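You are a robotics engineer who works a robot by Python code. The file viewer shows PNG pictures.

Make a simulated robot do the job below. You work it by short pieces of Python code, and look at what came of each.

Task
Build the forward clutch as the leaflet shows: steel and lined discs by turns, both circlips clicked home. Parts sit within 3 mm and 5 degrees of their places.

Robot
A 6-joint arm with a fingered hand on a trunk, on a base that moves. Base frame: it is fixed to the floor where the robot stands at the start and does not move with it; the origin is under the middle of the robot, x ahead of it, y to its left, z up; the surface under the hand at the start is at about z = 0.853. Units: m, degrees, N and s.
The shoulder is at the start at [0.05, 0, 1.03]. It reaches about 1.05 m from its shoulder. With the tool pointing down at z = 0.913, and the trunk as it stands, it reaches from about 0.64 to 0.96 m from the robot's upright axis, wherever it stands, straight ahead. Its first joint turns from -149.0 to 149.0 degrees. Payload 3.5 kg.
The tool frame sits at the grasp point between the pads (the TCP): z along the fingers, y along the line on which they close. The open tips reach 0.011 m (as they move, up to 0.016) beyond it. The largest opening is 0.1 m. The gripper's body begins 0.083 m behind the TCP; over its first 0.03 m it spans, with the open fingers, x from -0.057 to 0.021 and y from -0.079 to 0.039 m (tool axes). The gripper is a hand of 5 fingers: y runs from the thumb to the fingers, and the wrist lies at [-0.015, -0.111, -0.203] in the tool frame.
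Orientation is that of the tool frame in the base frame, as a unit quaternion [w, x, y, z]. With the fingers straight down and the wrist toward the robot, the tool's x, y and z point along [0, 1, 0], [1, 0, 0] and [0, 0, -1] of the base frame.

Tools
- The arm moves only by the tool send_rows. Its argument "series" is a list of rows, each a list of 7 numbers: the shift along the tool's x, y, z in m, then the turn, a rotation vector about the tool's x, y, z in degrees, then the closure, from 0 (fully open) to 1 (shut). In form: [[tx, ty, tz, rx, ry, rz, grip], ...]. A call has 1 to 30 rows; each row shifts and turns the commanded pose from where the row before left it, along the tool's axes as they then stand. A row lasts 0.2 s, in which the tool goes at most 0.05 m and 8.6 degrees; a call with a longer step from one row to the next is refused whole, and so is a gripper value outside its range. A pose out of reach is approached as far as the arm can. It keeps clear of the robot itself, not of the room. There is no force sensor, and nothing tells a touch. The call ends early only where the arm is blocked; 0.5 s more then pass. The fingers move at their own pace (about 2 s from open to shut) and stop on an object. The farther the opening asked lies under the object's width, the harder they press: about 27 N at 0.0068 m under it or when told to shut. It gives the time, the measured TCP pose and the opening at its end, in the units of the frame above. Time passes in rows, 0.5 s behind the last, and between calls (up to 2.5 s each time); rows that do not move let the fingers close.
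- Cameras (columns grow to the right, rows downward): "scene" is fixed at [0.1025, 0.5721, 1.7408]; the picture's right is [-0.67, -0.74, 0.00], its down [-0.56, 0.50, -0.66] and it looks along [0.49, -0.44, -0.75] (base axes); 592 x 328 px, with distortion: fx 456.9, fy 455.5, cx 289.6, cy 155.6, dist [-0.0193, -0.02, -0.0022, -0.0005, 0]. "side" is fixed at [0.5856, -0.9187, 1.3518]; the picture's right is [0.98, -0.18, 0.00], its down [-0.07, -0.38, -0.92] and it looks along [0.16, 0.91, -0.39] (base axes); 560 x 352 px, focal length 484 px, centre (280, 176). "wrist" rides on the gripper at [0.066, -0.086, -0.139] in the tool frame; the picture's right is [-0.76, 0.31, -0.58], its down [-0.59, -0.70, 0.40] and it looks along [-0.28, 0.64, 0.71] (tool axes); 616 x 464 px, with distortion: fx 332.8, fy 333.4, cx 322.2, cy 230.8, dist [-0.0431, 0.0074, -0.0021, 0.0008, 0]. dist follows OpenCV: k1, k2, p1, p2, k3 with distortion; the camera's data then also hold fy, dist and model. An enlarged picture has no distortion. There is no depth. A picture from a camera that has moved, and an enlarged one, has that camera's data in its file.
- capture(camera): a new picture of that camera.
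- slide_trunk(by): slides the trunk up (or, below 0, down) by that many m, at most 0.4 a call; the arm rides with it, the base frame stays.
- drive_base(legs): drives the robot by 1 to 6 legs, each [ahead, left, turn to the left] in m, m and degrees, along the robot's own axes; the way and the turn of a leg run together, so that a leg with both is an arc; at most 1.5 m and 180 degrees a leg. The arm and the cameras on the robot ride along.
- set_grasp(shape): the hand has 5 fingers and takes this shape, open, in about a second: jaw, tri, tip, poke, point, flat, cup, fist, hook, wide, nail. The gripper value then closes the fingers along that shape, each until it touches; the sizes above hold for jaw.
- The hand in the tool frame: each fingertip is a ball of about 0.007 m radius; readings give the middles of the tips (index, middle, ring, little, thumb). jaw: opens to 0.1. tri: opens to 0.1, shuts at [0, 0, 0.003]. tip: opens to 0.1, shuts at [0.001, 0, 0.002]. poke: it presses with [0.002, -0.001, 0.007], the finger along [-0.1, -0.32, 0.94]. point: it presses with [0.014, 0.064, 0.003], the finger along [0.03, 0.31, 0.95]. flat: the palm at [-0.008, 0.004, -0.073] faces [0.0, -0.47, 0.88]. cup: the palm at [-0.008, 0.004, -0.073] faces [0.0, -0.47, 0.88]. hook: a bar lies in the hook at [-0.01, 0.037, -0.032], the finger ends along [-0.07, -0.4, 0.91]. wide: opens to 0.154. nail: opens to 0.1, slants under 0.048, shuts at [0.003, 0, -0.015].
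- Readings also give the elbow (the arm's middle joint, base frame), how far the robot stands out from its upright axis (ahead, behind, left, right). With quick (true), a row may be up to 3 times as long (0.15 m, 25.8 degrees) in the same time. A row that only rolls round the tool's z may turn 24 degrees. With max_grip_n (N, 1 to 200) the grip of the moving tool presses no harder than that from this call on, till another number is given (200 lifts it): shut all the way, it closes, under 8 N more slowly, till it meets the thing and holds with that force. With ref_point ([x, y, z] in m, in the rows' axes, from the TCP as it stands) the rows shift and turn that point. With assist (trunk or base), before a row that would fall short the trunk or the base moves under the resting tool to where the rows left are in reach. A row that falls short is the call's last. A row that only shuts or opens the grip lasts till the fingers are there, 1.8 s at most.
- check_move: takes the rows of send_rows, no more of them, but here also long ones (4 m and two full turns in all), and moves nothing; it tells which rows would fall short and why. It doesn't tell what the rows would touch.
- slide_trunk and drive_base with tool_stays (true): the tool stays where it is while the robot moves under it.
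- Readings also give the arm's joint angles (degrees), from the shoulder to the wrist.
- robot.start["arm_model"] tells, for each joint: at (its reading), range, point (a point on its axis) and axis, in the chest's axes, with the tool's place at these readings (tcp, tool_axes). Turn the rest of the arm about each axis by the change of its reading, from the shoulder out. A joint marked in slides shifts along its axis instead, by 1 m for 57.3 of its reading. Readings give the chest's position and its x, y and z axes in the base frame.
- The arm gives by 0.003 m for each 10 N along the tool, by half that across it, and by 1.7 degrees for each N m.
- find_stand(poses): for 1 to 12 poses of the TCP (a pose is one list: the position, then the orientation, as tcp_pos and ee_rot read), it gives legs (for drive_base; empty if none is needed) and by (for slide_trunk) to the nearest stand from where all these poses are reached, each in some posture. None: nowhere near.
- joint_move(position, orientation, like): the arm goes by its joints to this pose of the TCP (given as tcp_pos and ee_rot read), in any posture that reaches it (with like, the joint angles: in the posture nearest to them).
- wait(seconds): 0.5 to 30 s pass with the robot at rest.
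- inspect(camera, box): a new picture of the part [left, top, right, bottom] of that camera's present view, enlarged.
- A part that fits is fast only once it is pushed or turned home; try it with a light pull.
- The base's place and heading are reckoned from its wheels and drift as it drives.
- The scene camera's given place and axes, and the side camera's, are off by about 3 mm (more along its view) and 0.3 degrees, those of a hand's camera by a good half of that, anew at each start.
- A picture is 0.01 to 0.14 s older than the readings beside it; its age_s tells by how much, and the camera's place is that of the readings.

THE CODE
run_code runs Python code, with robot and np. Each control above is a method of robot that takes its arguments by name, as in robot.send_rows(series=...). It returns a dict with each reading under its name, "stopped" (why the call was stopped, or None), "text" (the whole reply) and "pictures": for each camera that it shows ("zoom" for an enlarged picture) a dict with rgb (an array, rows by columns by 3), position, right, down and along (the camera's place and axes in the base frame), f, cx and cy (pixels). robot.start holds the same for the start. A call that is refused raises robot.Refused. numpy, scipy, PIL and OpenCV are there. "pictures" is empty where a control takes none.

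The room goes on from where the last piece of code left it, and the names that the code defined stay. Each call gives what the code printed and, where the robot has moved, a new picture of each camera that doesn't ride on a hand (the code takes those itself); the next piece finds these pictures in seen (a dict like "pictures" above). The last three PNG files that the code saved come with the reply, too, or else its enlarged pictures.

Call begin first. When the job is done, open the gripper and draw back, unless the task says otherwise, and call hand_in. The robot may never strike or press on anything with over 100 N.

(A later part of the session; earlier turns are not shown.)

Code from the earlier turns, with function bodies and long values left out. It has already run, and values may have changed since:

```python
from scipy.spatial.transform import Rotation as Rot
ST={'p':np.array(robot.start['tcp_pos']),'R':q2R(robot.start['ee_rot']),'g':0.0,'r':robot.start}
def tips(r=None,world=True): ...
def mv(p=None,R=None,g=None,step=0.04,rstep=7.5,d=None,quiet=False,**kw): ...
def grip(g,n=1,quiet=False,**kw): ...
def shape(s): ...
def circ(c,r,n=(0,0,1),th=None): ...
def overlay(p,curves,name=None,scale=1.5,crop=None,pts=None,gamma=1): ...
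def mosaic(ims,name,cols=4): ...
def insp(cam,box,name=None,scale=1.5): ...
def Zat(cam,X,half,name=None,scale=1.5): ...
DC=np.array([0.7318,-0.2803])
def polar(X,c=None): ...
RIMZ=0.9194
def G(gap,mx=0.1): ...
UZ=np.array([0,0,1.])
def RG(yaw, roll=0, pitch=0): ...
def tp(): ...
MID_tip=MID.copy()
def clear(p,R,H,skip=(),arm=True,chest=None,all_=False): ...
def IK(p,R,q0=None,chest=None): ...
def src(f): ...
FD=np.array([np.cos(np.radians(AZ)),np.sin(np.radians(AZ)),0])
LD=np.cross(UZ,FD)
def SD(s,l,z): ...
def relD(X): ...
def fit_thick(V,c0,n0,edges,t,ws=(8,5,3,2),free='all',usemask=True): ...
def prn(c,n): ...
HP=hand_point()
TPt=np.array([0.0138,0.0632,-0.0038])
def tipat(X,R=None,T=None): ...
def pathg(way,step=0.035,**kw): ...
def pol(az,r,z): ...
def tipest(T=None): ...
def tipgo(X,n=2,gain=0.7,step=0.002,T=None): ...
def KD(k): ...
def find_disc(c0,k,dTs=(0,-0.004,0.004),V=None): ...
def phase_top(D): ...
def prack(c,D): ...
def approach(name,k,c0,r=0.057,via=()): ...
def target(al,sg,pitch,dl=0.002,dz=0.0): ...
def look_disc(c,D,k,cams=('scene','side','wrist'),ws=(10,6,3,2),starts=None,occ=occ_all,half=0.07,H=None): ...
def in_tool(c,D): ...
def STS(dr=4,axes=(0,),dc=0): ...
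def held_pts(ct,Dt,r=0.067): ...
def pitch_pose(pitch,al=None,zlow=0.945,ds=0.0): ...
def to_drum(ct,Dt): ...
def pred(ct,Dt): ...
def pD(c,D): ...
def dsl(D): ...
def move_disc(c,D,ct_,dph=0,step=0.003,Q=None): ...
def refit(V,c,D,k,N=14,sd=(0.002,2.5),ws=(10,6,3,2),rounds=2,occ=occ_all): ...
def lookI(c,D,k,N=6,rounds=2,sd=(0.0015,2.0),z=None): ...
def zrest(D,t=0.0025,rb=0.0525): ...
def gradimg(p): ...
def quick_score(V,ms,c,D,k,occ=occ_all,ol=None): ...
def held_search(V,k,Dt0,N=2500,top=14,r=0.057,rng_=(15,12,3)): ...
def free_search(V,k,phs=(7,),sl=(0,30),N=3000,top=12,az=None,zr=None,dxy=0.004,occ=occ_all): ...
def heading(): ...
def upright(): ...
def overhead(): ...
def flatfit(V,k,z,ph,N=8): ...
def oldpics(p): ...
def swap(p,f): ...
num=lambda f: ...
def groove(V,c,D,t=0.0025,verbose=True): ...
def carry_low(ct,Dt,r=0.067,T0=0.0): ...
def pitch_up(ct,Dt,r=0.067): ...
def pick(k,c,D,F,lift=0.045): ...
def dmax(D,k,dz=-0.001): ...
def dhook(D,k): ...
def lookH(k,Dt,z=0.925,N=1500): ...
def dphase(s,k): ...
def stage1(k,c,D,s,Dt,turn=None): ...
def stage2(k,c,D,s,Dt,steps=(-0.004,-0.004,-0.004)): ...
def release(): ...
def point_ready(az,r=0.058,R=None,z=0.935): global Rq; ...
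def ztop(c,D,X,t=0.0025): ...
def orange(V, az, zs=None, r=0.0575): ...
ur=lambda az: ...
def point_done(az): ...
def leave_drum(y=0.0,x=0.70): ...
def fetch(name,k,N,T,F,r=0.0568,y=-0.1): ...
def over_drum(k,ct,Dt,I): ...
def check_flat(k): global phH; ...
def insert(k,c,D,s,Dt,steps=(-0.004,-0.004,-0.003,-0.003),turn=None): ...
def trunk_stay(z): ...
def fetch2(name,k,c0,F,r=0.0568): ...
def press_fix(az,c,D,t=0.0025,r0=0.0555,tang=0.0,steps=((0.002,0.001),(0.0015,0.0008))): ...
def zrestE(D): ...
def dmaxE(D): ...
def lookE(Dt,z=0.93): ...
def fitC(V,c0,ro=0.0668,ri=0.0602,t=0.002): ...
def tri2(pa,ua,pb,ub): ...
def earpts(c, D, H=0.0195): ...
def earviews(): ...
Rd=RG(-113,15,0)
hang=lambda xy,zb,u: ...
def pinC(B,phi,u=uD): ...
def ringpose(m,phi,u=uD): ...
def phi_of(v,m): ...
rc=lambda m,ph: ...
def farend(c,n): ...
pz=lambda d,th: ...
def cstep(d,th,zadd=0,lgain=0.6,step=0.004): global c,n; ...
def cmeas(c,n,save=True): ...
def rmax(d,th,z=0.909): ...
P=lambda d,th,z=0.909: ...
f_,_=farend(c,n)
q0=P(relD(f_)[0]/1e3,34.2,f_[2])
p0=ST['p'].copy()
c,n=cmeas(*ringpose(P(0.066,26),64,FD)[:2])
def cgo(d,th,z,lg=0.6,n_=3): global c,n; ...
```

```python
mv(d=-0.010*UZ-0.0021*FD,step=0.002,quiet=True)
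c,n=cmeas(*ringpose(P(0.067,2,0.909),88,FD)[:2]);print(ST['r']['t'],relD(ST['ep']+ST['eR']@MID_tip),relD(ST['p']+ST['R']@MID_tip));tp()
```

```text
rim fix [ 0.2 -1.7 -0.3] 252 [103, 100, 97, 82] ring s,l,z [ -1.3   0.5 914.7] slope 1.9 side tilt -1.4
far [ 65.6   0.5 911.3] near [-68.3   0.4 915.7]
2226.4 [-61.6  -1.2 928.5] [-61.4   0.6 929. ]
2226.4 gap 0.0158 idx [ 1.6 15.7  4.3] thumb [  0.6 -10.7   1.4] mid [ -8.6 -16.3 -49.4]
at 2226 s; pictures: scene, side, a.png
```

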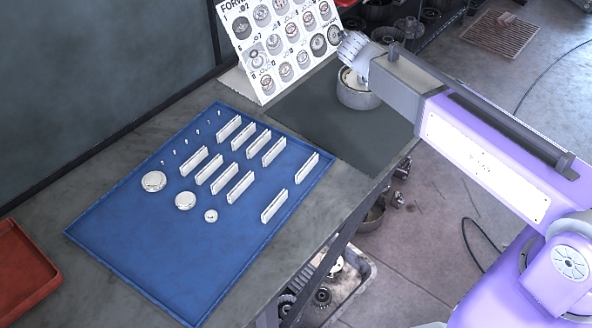

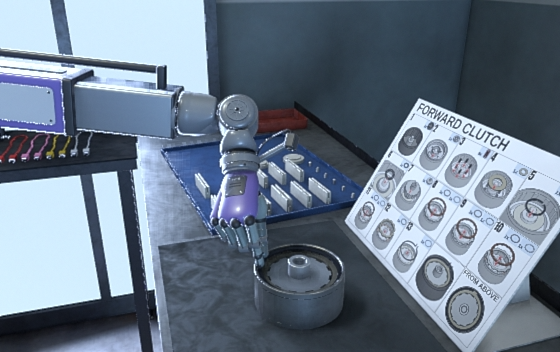

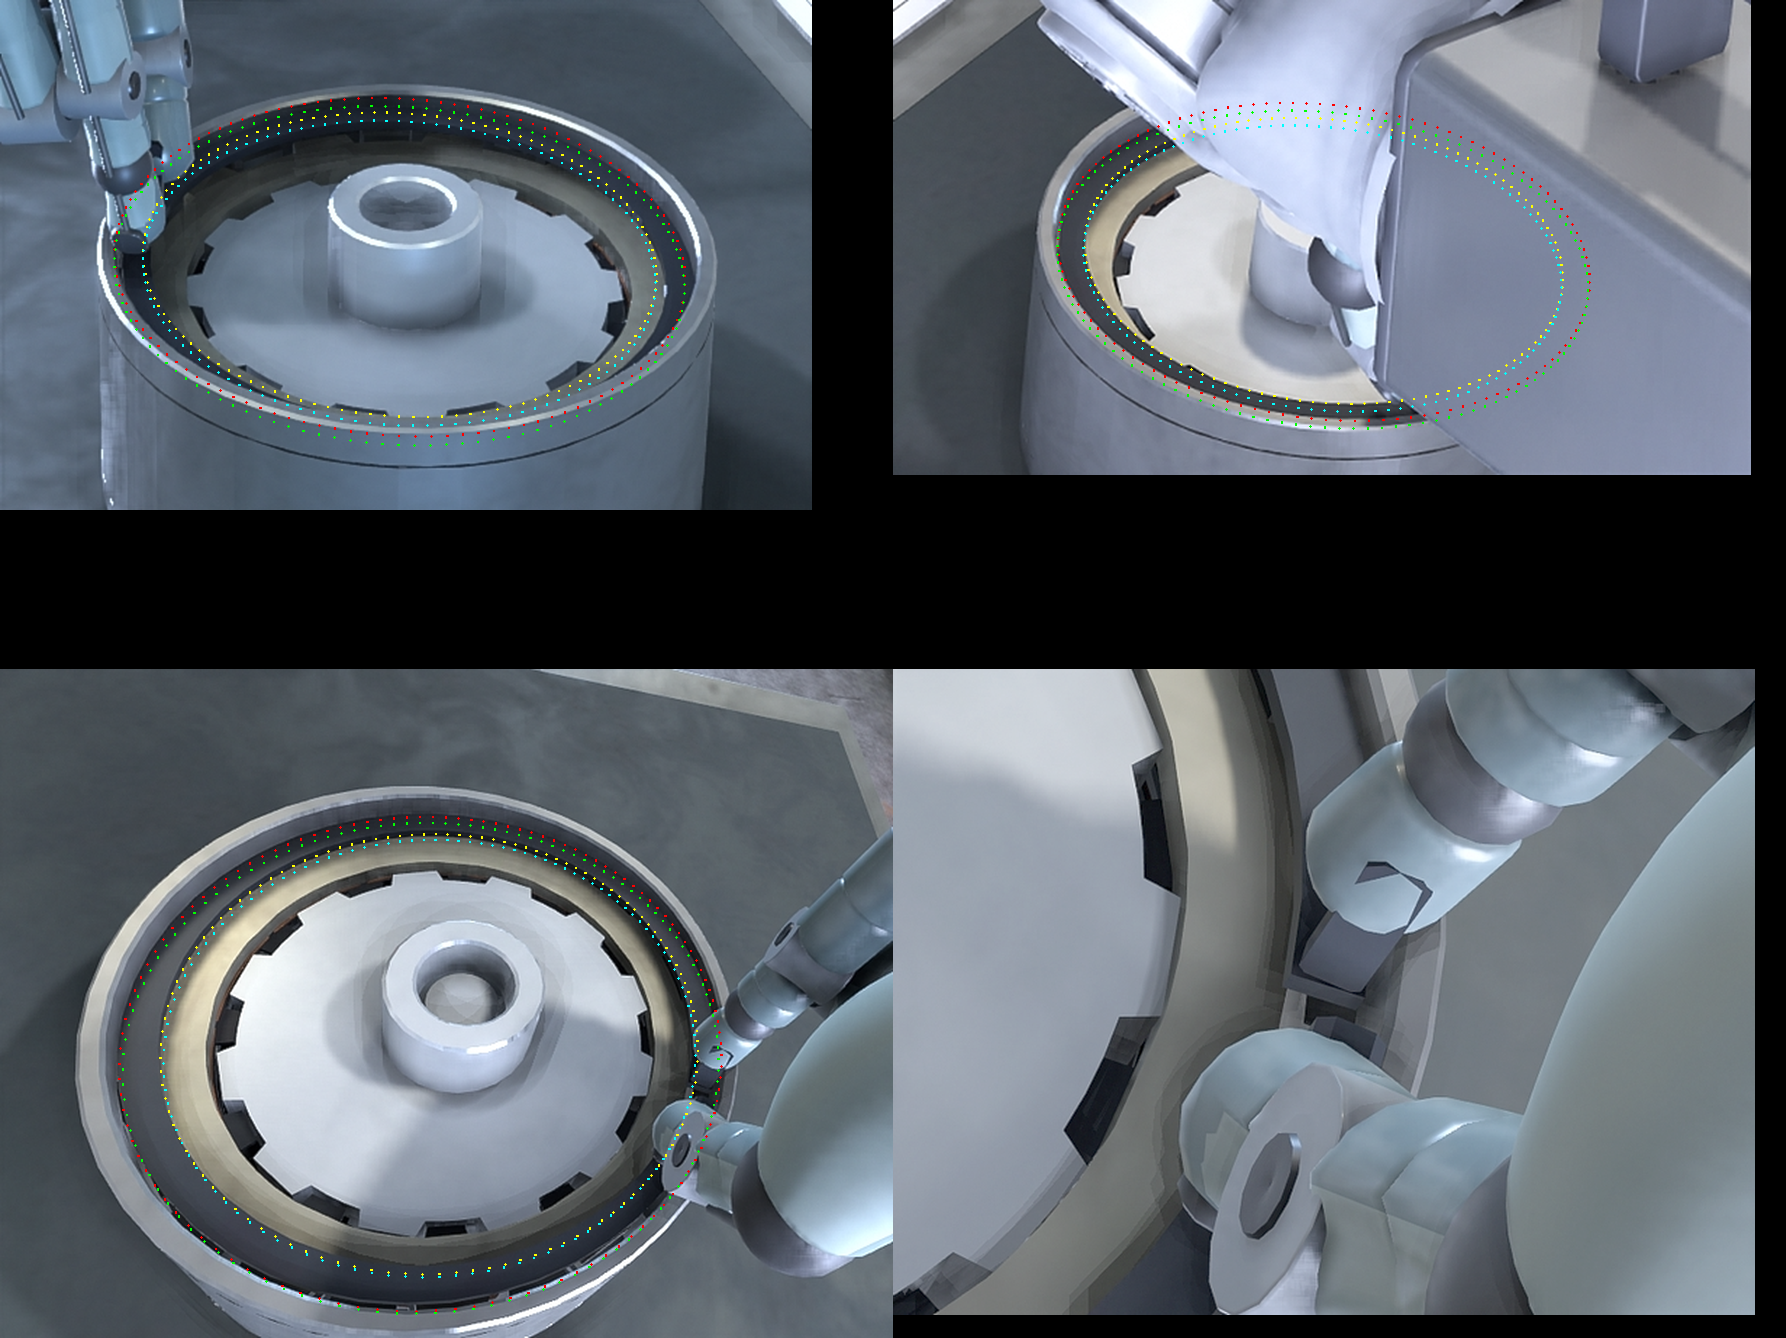

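```python
mv(d=0.0012*UZ,step=0.002,quiet=True)
grip(G(0.028),3,quiet=True,max_grip_n=200);tp()
mv(d=0.004*UZ,step=0.002,quiet=True)
b=Zat('wrist',ST['ep']+ST['eR']@MID_tip,0.03);a=Zat('side',pol(157,0.05,0.92),0.025)
mosaic([overlay(v,[],scale=1.5,gamma=0.7) for v in (b,a)],'a.png',2);tp()
```

```text
2229.1 gap 0.0283 idx [-0.3 20.7  4.2] thumb [  0.2 -21.9   3.5] mid [ -9.  -12.5 -32.3]
2229.9 gap 0.0283 idx [-0.3 20.7  4.2] thumb [  0.2 -21.9   3.5] mid [ -9.  -12.5 -32.3]
at 2230 s; pictures: scene, side, a.png
```

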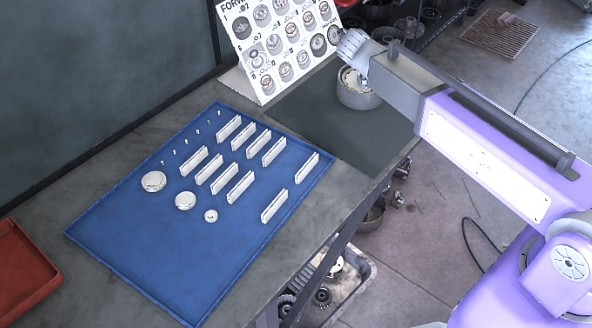

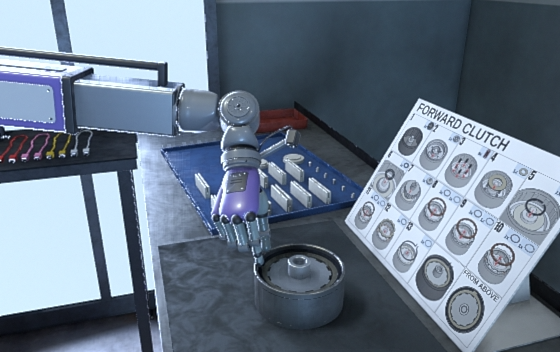

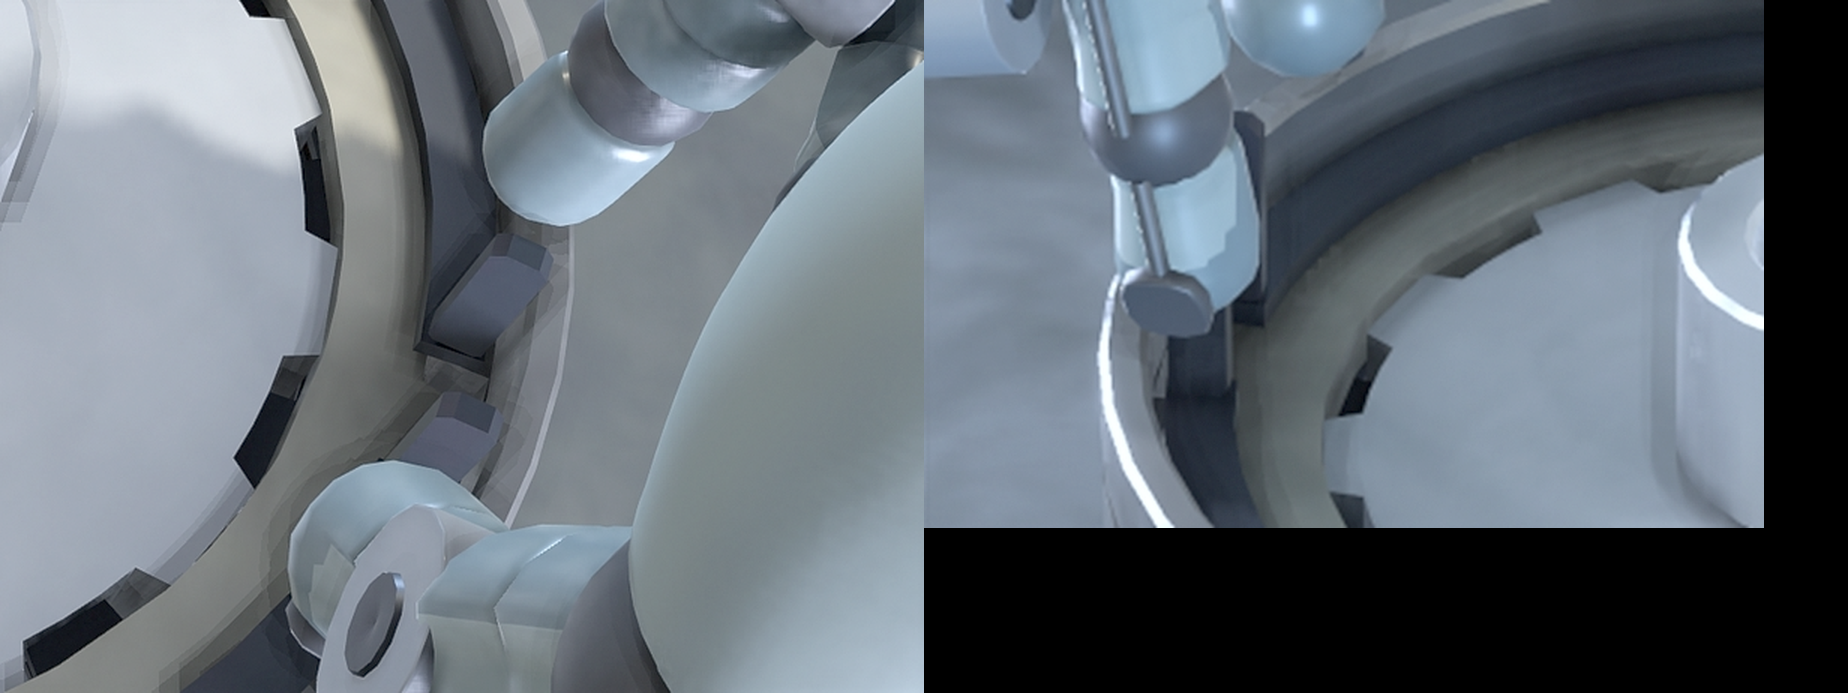

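```python
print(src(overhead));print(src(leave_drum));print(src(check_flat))
mv(d=0.02*UZ,step=0.005,quiet=True);mv(np.r_[ST['p'][:2],1.02],quiet=True);shape('tri');grip(G(0.022),2,quiet=True,max_grip_n=200)
V=overhead()
cL0=np.r_[DC,0.9102]
mosaic([overlay(v,[],scale=1.5,gamma=0.7) for v in V]+[overlay(insp('side',[355,195,440,275]),[],scale=1.5)],'a.png',2)
```

```text
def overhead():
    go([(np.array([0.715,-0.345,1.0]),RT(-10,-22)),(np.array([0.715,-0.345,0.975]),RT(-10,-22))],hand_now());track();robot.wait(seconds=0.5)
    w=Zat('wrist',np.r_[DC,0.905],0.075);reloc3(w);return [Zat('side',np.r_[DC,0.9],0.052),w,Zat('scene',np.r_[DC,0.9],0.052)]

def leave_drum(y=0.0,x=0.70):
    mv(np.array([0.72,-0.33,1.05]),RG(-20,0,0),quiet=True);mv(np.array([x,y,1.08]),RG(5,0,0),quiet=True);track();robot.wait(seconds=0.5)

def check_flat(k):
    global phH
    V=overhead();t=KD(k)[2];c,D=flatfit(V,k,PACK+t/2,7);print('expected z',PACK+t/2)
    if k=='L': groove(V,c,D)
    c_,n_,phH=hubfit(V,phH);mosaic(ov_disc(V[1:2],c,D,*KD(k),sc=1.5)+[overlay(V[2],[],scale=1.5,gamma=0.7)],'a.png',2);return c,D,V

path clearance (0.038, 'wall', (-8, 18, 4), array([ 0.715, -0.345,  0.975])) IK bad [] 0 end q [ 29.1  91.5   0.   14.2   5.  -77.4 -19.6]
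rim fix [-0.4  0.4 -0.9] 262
at 2240 s; pictures: scene, side, a.png
```

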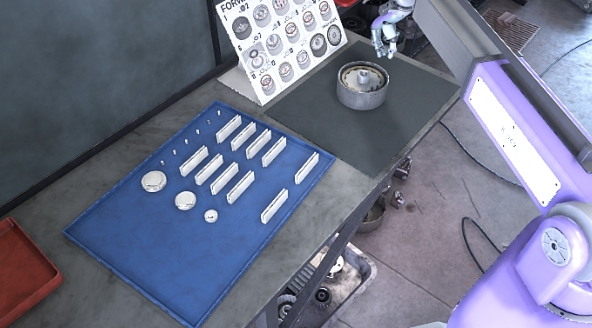

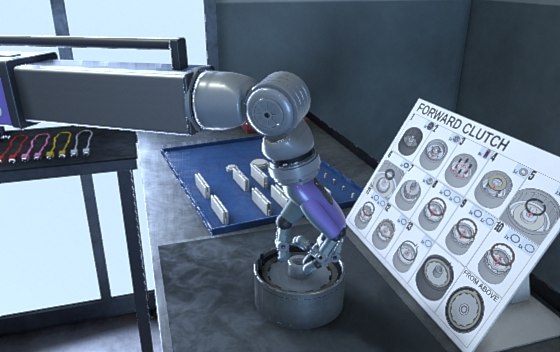

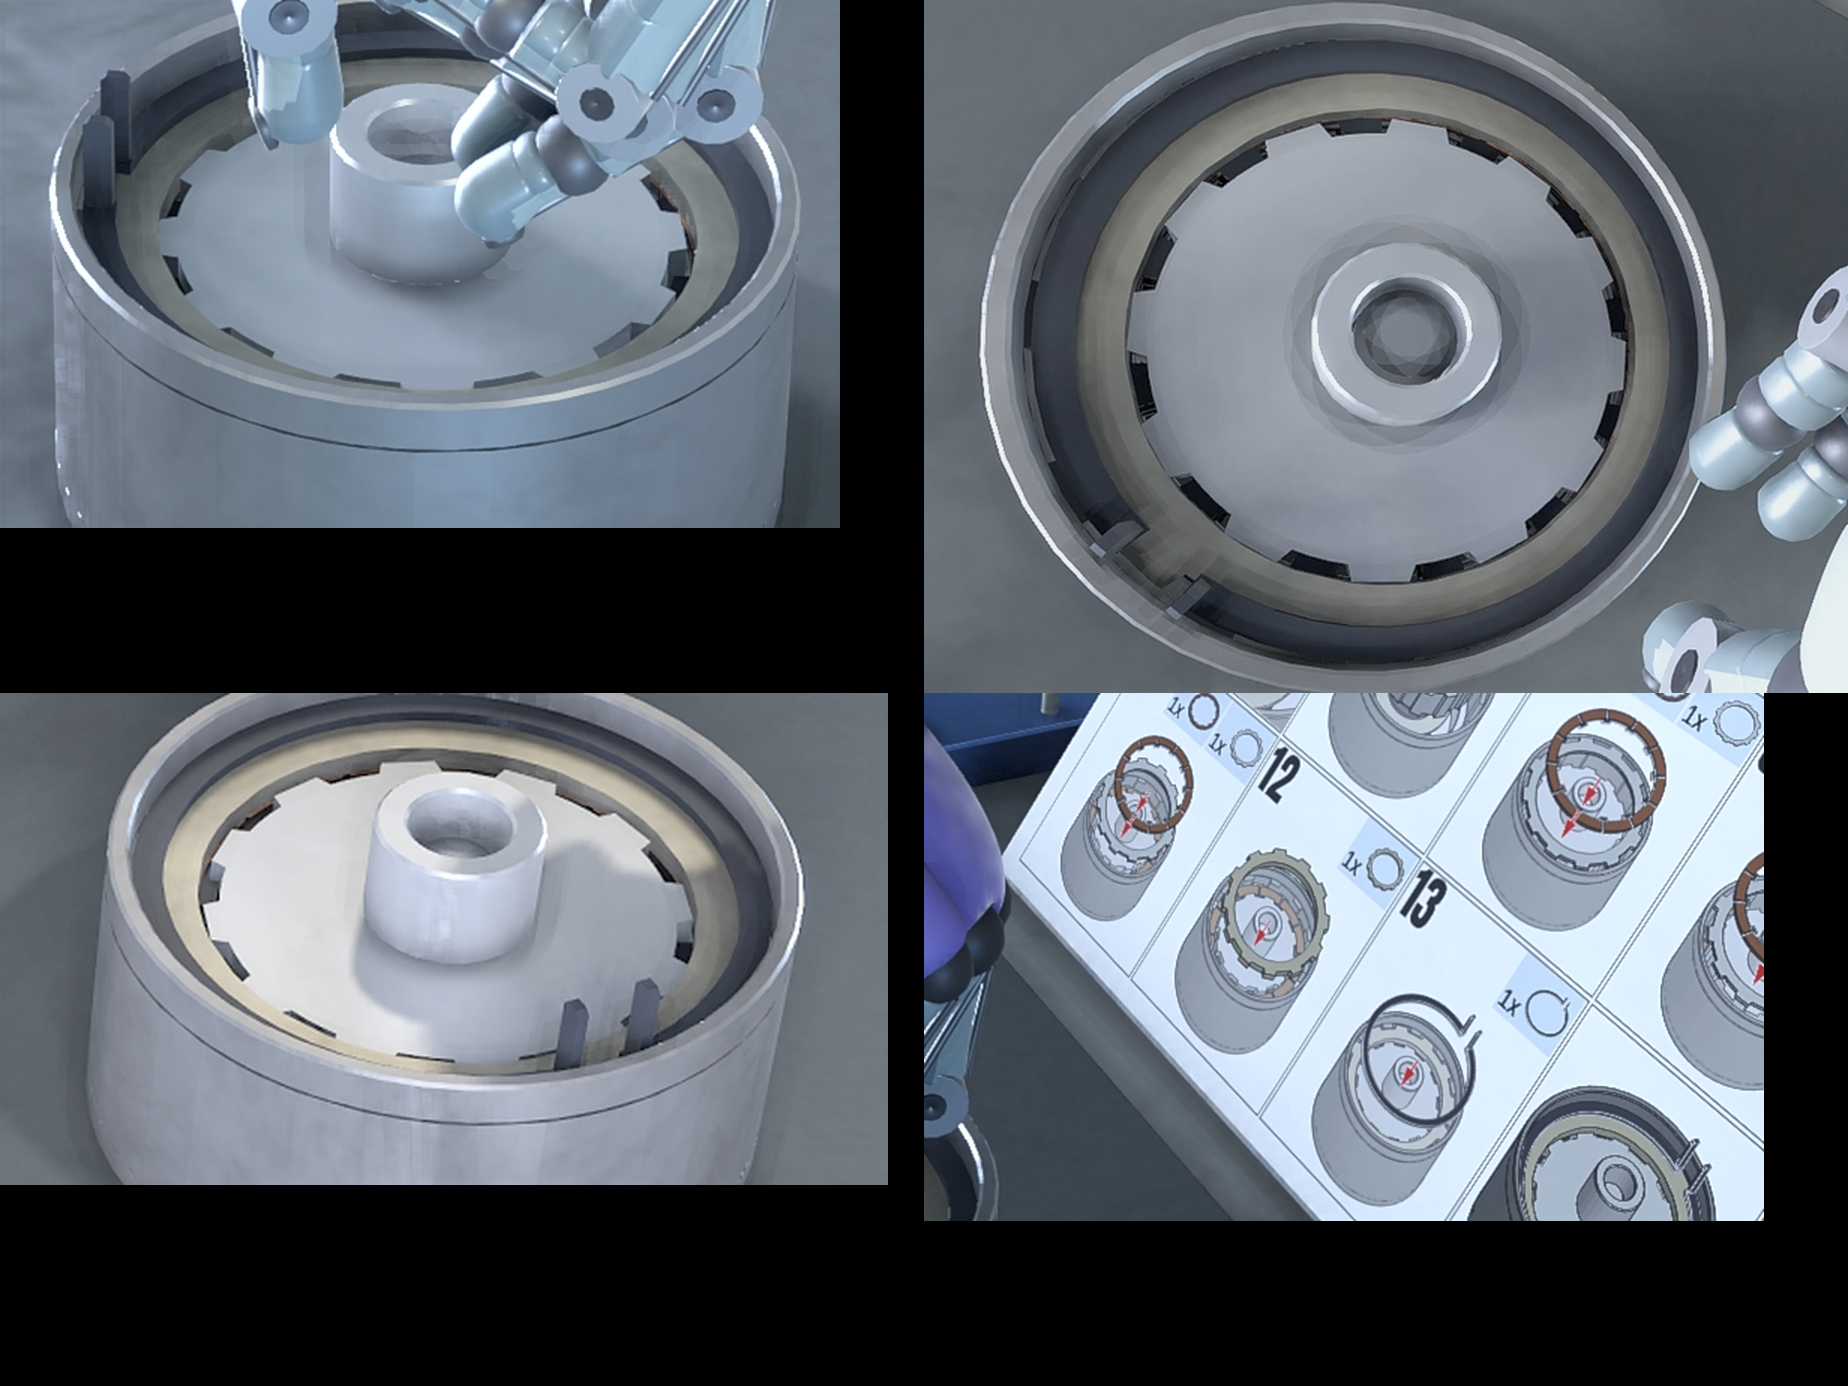

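```python
def clipviews():
    return [Zat('side',pol(160,0.062,0.921),0.017),Zat('scene',pol(160,0.062,0.921),0.021),Zat('side',pol(20,0.060,0.912),0.02),Zat('scene',pol(-30,0.060,0.912),0.025)]
CV0=clipviews();V0c=V
EI=[(0.0603,1)]
for VV in ([V[1]],[V[0],V[2]],V):
    c,n,s=fit_thick(VV,cL0,UZ,EI,0.0024,ws=(5,3,2));prn(c,n);print(s)
for az in (157,159,161):
    pass
Dg=lambda az:Rot.from_euler('z',az,degrees=True).as_matrix()
E_=earpts(np.r_[c[:2],0.909+0.0012],Dg(159),H=0.0196)
mosaic([overlay(v,[E_,circ(c+0.0012*UZ,0.0603,UZ)],scale=1.5,gamma=0.7) for v in CV0],'a.png',2)
```

```text
ring s,l,z [  0.8  -0.4 911. ] slope -0.2 side tilt 0.4
144.79209976869967
ring s,l,z [  0.9  -0.5 909.8] slope 0.9 side tilt -1.1
100.86536905468208
ring s,l,z [  0.9  -0.6 911. ] slope 0.2 side tilt 0.0
274.24363199145404
at 2240 s; pictures: a.png
```

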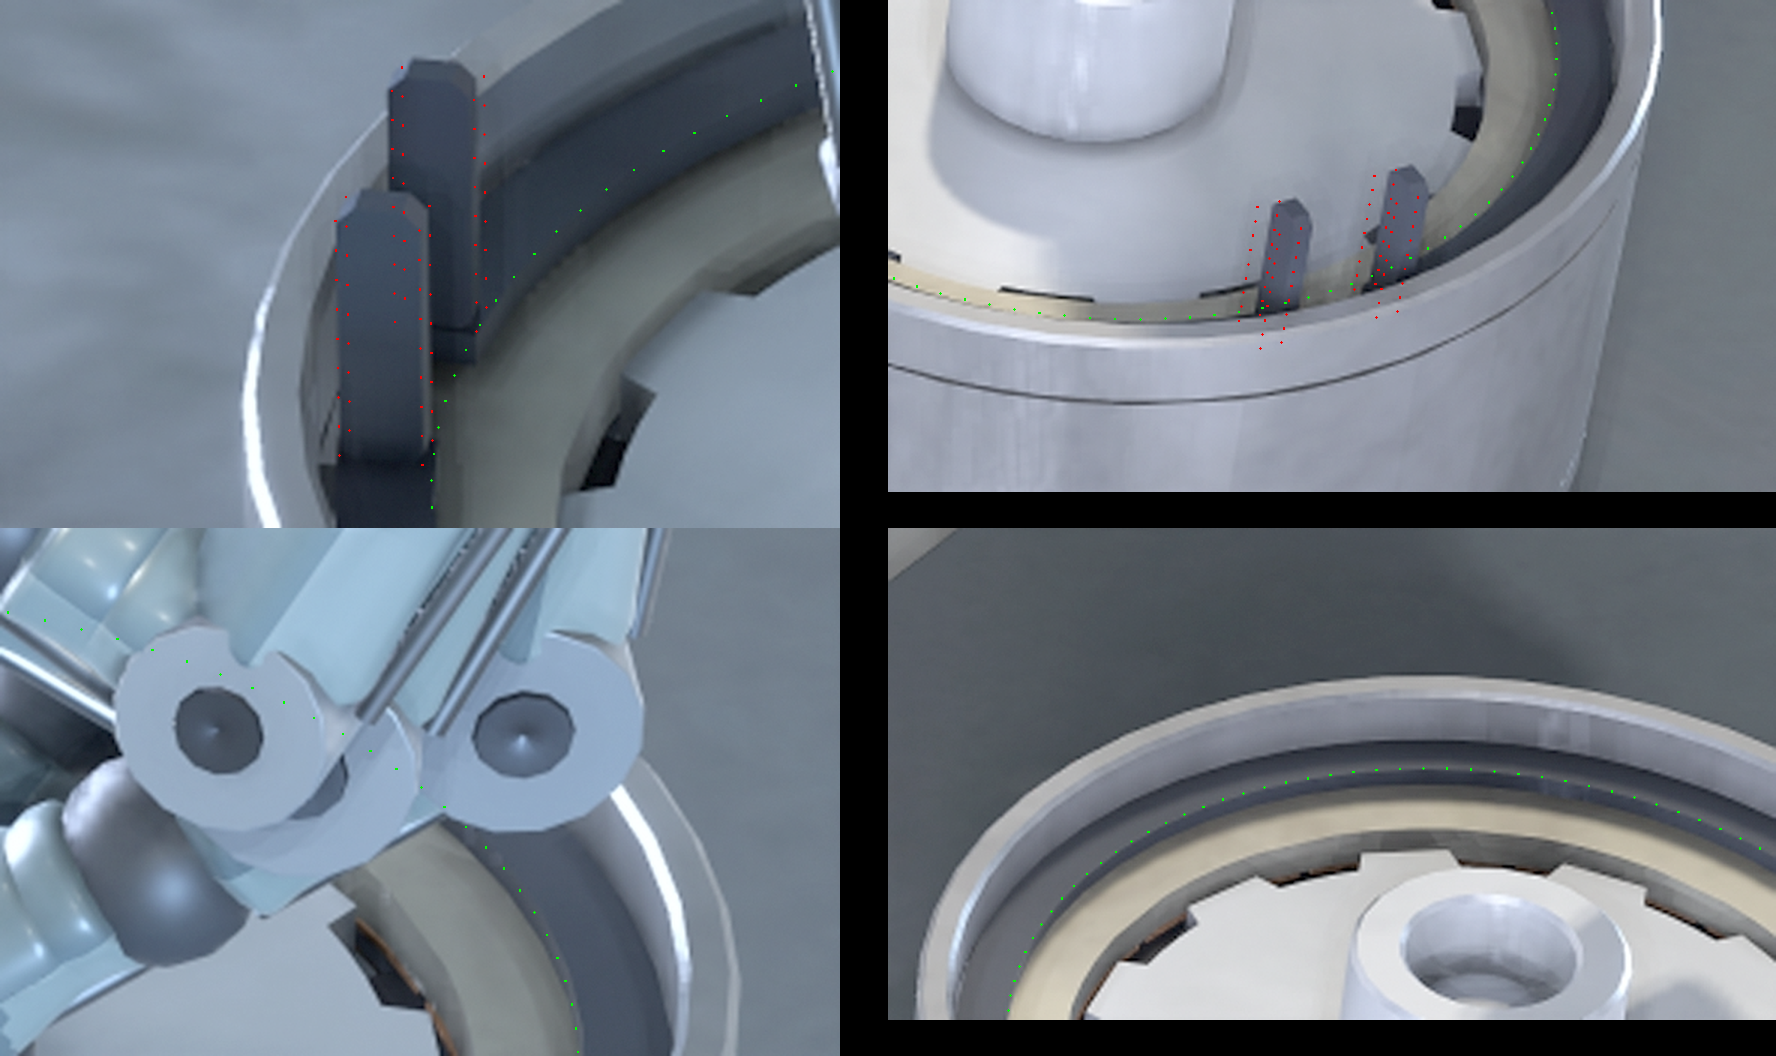

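```python
print(TPt,len(HP));print(HP[HP[:,2]>-0.02].round(4))
for pit in (-20,-30,-10):
  for az in (22,52,82,112,142,202,232,262,292,322,352):
    R_=RG(-20,0,pit);p,_=tipat(pol(az,0.0607,0.916),R_)
    sel=np.linalg.norm(HP[:,:3]-TPt,axis=1)>0.003
    print(pit,az,clear(p,R_,HP[sel],skip=('packD','ribs','hubD'),all_=True)[:2],IK(p,R_,ST['r']['joint angles'])[1])
```

```text
[ 0.0138  0.0632 -0.0038] 129
[[ 0.0135  0.063  -0.0038  0.0072]
 [ 0.013   0.0602 -0.0106  0.0072]
 [ 0.0125  0.0575 -0.0175  0.0073]
 [ 0.0125  0.0575 -0.0175  0.0073]]
-20 22 [(0.0014, 'wall', (13, 60, -11)), (0.0219, 'bossD', (-11, 22, -33))] True
-20 52 [(0.0014, 'wall', (13, 60, -11)), (0.0257, 'bossD', (-11, 22, -33))] True
-20 82 [(0.0013, 'wall', (13, 60, -11)), (0.0288, 'retainer', (13, 60, -11))] True
-20 112 [(0.0009, 'wall', (13, 60, -11)), (0.0289, 'retainer', (13, 60, -11))] True
-20 142 [(0.0005, 'wall', (13, 60, -11)), (0.0292, 'retainer', (13, 60, -11))] True
-20 202 [(-0.0001, 'wall', (13, 60, -11)), (0.0295, 'retainer', (13, 60, -11))] True
-20 232 [(-0.0001, 'wall', (13, 60, -11)), (0.0295, 'retainer', (13, 60, -11))] True
-20 262 [(0.0001, 'wall', (13, 60, -11)), (0.0294, 'retainer', (13, 60, -11))] True
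-20 292 [(0.0004, 'wall', (13, 60, -11)), (0.0249, 'bossD', (17, 23, -24))] True
-20 322 [(0.0008, 'wall', (13, 60, -11)), (0.0169, 'bossD', (17, 16, -24))] True
-20 352 [(0.0012, 'wall', (13, 60, -11)), (0.0172, 'bossD', (17, 16, -24))] True
-30 22 [(0.0005, 'wall', (13, 60, -11)), (0.0275, 'bossD', (-11, 22, -33))] True
-30 52 [(0.0011, 'wall', (13, 60, -11)), (0.0288, 'retainer', (13, 60, -11))] True
-30 82 [(0.0015, 'wall', (13, 60, -11)), (0.0286, 'retainer', (13, 60, -11))] True
-30 112 [(0.0017, 'wall', (13, 60, -11)), (0.0285, 'retainer', (13, 60, -11))] True
-30 142 [(0.0016, 'wall', (13, 60, -11)), (0.0285, 'retainer', (13, 60, -11))] True
-30 202 [(0.0007, 'wall', (13, 60, -11)), (0.029, 'retainer', (13, 60, -11))] True
-30 232 [(0.0002, 'wall', (13, 60, -11)), (0.0293, 'retainer', (13, 60, -11))] True
-30 262 [(-0.0002, 'wall', (13, 60, -11)), (0.0295, 'retainer', (13, 60, -11))] True
-30 292 [(-0.0003, 'wall', (13, 60, -11)), (0.0291, 'bossD', (18, 30, -24))] True
-30 322 [(-0.0003, 'wall', (13, 60, -11)), (0.0243, 'bossD', (17, 23, -24))] True
-30 352 [(0.0001, 'wall', (13, 60, -11)), (0.025, 'bossD', (17, 16, -24))] True
-10 22 [(0.0022, 'wall', (13, 60, -11)), (0.0159, 'bossD', (-11, 22, -33))] True
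-10 52 [(0.0017, 'wall', (13, 60, -11)), (0.0216, 'bossD', (-30, 17, -37))] True
-10 82 [(0.0009, 'wall', (13, 60, -11)), (0.0287, 'retainer', (13, 60, -11))] True
-10 112 [(0.0001, 'wall', (13, 60, -11)), (0.0292, 'retainer', (13, 60, -11))] True
-10 142 [(-0.0006, 'wall', (13, 60, -11)), (0.0296, 'retainer', (13, 60, -11))] True
-10 202 [(-0.0009, 'wall', (13, 60, -11)), (0.0298, 'retainer', (13, 60, -11))] True
-10 232 [(-0.0005, 'wall', (13, 60, -11)), (0.0296, 'retainer', (13, 60, -11))] True
-10 262 [(0.0002, 'wall', (13, 60, -11)), (0.0291, 'retainer', (13, 60, -11))] True
-10 292 [(0.001, 'wall', (13, 60, -11)), (0.0206, 'bossD', (17, 23, -24))] True
-10 322 [(0.0018, 'wall', (13, 60, -11)), (0.009, 'bossD', (17, 16, -24))] True
-10 352 [(0.0022, 'wall', (13, 60, -11)), (0.0092, 'bossD', (17, 16, -24))] True
at 2240 s; pictures: none, as the robot has not moved
```

```python
point_ready(82,r=0.0595,z=0.932)
e=tipgo(pol(82,0.060,0.9225),n=3);print(polar(e));tp()
mosaic([overlay(v,[circ(np.r_[DC,0.9114],0.0603,UZ)],scale=1.5,gamma=0.7,pts=e[None]) for v in (Zat('side',pol(82,0.06,0.918),0.022),Zat('scene',pol(82,0.06,0.918),0.028),Zat('wrist',pol(82,0.06,0.918),0.03))],'a.png',2)
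```

```text
2247.7 gap 0.093 idx [14.2 62.6 -3.7] thumb [ 18.   29.9 -25.1] mid [ -9.1 -19.  -45.2]
[(0.0045, 'wall', (12, 58, -18)), (0.011, 'packD', (12, 58, -18)), (0.0114, 'ribs', (12, 58, -18)), (0.0141, 'hubD', (12, 58, -18))]
path clearance (0.0079, 'wall', (14, 63, -4), array([ 0.678, -0.214,  0.95 ])) IK bad [] 0 end q [ 20.   89.4   0.    8.5  -0.  -72.4  -0. ]
[ 0.0604 82.0521  0.9231]
2253.3 gap 0.093 idx [14.2 62.6 -3.7] thumb [ 18.   29.9 -25.1] mid [ -9.1 -19.  -45.2]
at 2253 s; pictures: scene, side, a.png
```

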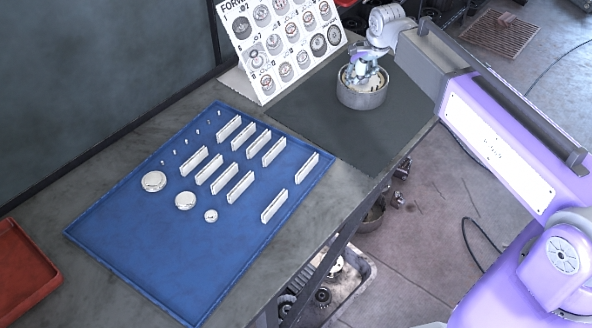

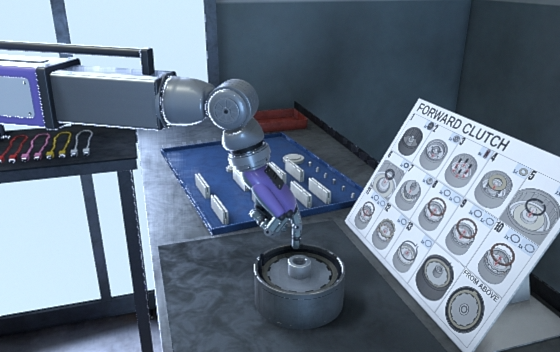

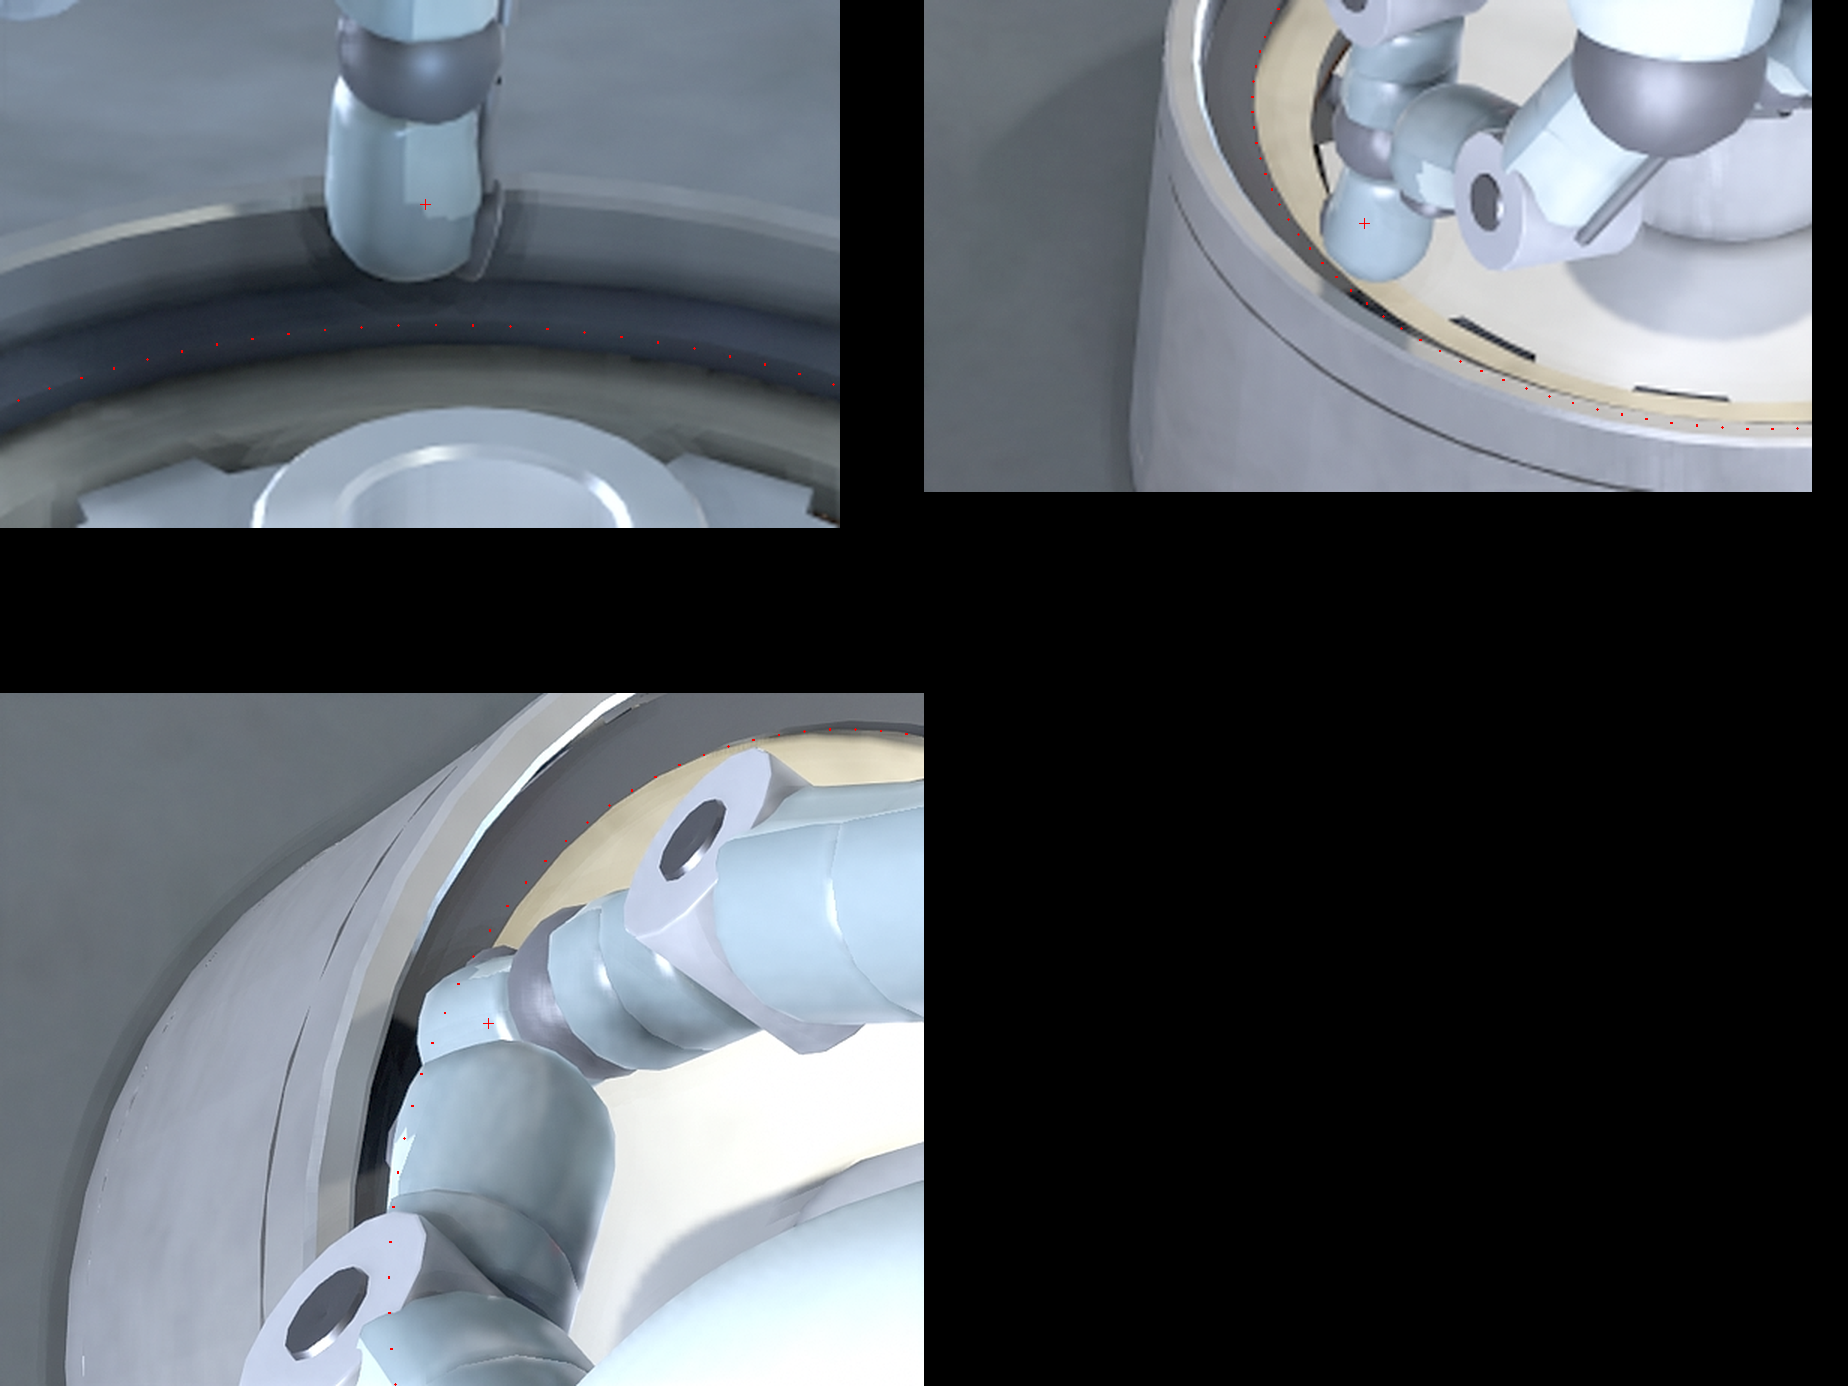

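```python
import cv2
def earshift(save=None):
    v=Zat('side',pol(160,0.062,0.921),0.017);g=lambda p:cv2.GaussianBlur(p['rgb'].astype(np.float32).mean(2),(0,0),1.0)
    A,B=g(CV0[0]),g(v);out=[]
    for (x0,y0,x1,y1) in ((250,28,325,85),(215,118,295,165),(150,200,200,330)):
        T=A[y0:y1,x0:x1];S=B[max(y0-25,0):y1+25,x0-25:x1+25];r=cv2.matchTemplate(S,T,cv2.TM_CCOEFF_NORMED);j,i=np.unravel_index(r.argmax(),r.shape)
        sub=lambda a,b,c:0.5*(a-c)/(a-2*b+c)
        dx=i+(sub(*r[j,i-1:i+2]) if 0<i<r.shape[1]-1 else 0)-25;dy=j+(sub(*r[j-1:j+2,i]) if 0<j<r.shape[0]-1 else 0)-(y0-max(y0-25,0))
        out.append((round(dx/10.35,2),round(-dy/10.35,2),round(float(r.max()),2)))
    return out,v
print(earshift()[0])
mv(d=0.0013*ur(82),step=0.001,quiet=True);mv(d=[0,0,-0.004],step=0.002,quiet=True)
I=[]
for k in range(5):
    mv(d=[0,0,-0.0015],step=0.001,quiet=True);e=tipest();cm=ST['p']+ST['R']@TPt;o,v=earshift()
    print(np.round(polar(e),4),'cmd z',round(cm[2],4),'give',round((e[2]-cm[2])*1e3,1),'idx',np.round(tips(world=False)[0]*1e3,1),o)
mosaic([overlay(v,[],scale=1.5,gamma=0.7) for v in (CV0[0],v,Zat('side',pol(82,0.06,0.918),0.022),Zat('wrist',pol(82,0.06,0.918),0.03))],'a.png',2)
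```

```text
[(np.float64(0.11), np.float64(-0.13), 0.85), (np.float64(0.02), np.float64(-0.08), 0.92), (np.float64(0.02), np.float64(-0.08), 0.94)]
[ 0.0627 82.3203  0.9183] cmd z 0.9182 give 0.1 idx [14.2 62.6 -3.7] [(np.float64(0.11), np.float64(-0.12), 0.85), (np.float64(0.02), np.float64(-0.08), 0.92), (np.float64(0.02), np.float64(-0.08), 0.95)]
[ 0.0617 81.9306  0.9178] cmd z 0.9167 give 1.1 idx [14.2 62.6 -3.7] [(np.float64(0.01), np.float64(-0.07), 0.93), (np.float64(0.02), np.float64(-0.01), 0.99), (np.float64(0.03), np.float64(-0.07), 0.95)]
[ 0.0621 82.3408  0.9184] cmd z 0.9152 give 3.2 idx [14.2 62.6 -3.7] [(np.float64(0.11), np.float64(-0.12), 0.85), (np.float64(0.02), np.float64(-0.08), 0.92), (np.float64(0.02), np.float64(-0.08), 0.95)]
[ 0.0621 82.5947  0.9187] cmd z 0.9137 give 5.0 idx [13.5 62.2 -2.7] [(np.float64(-0.6), np.float64(0.6), 0.95), (np.float64(-0.52), np.float64(0.63), 0.93), (np.float64(0.04), np.float64(-0.07), 0.94)]
[ 0.0619 81.8089  0.9182] cmd z 0.9122 give 6.0 idx [13.1 60.8 -2.8] [(np.float64(-0.6), np.float64(0.59), 0.92), (np.float64(-0.51), np.float64(0.63), 0.92), (np.float64(0.03), np.float64(-0.08), 0.95)]
at 2259 s; pictures: scene, side, a.png
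```

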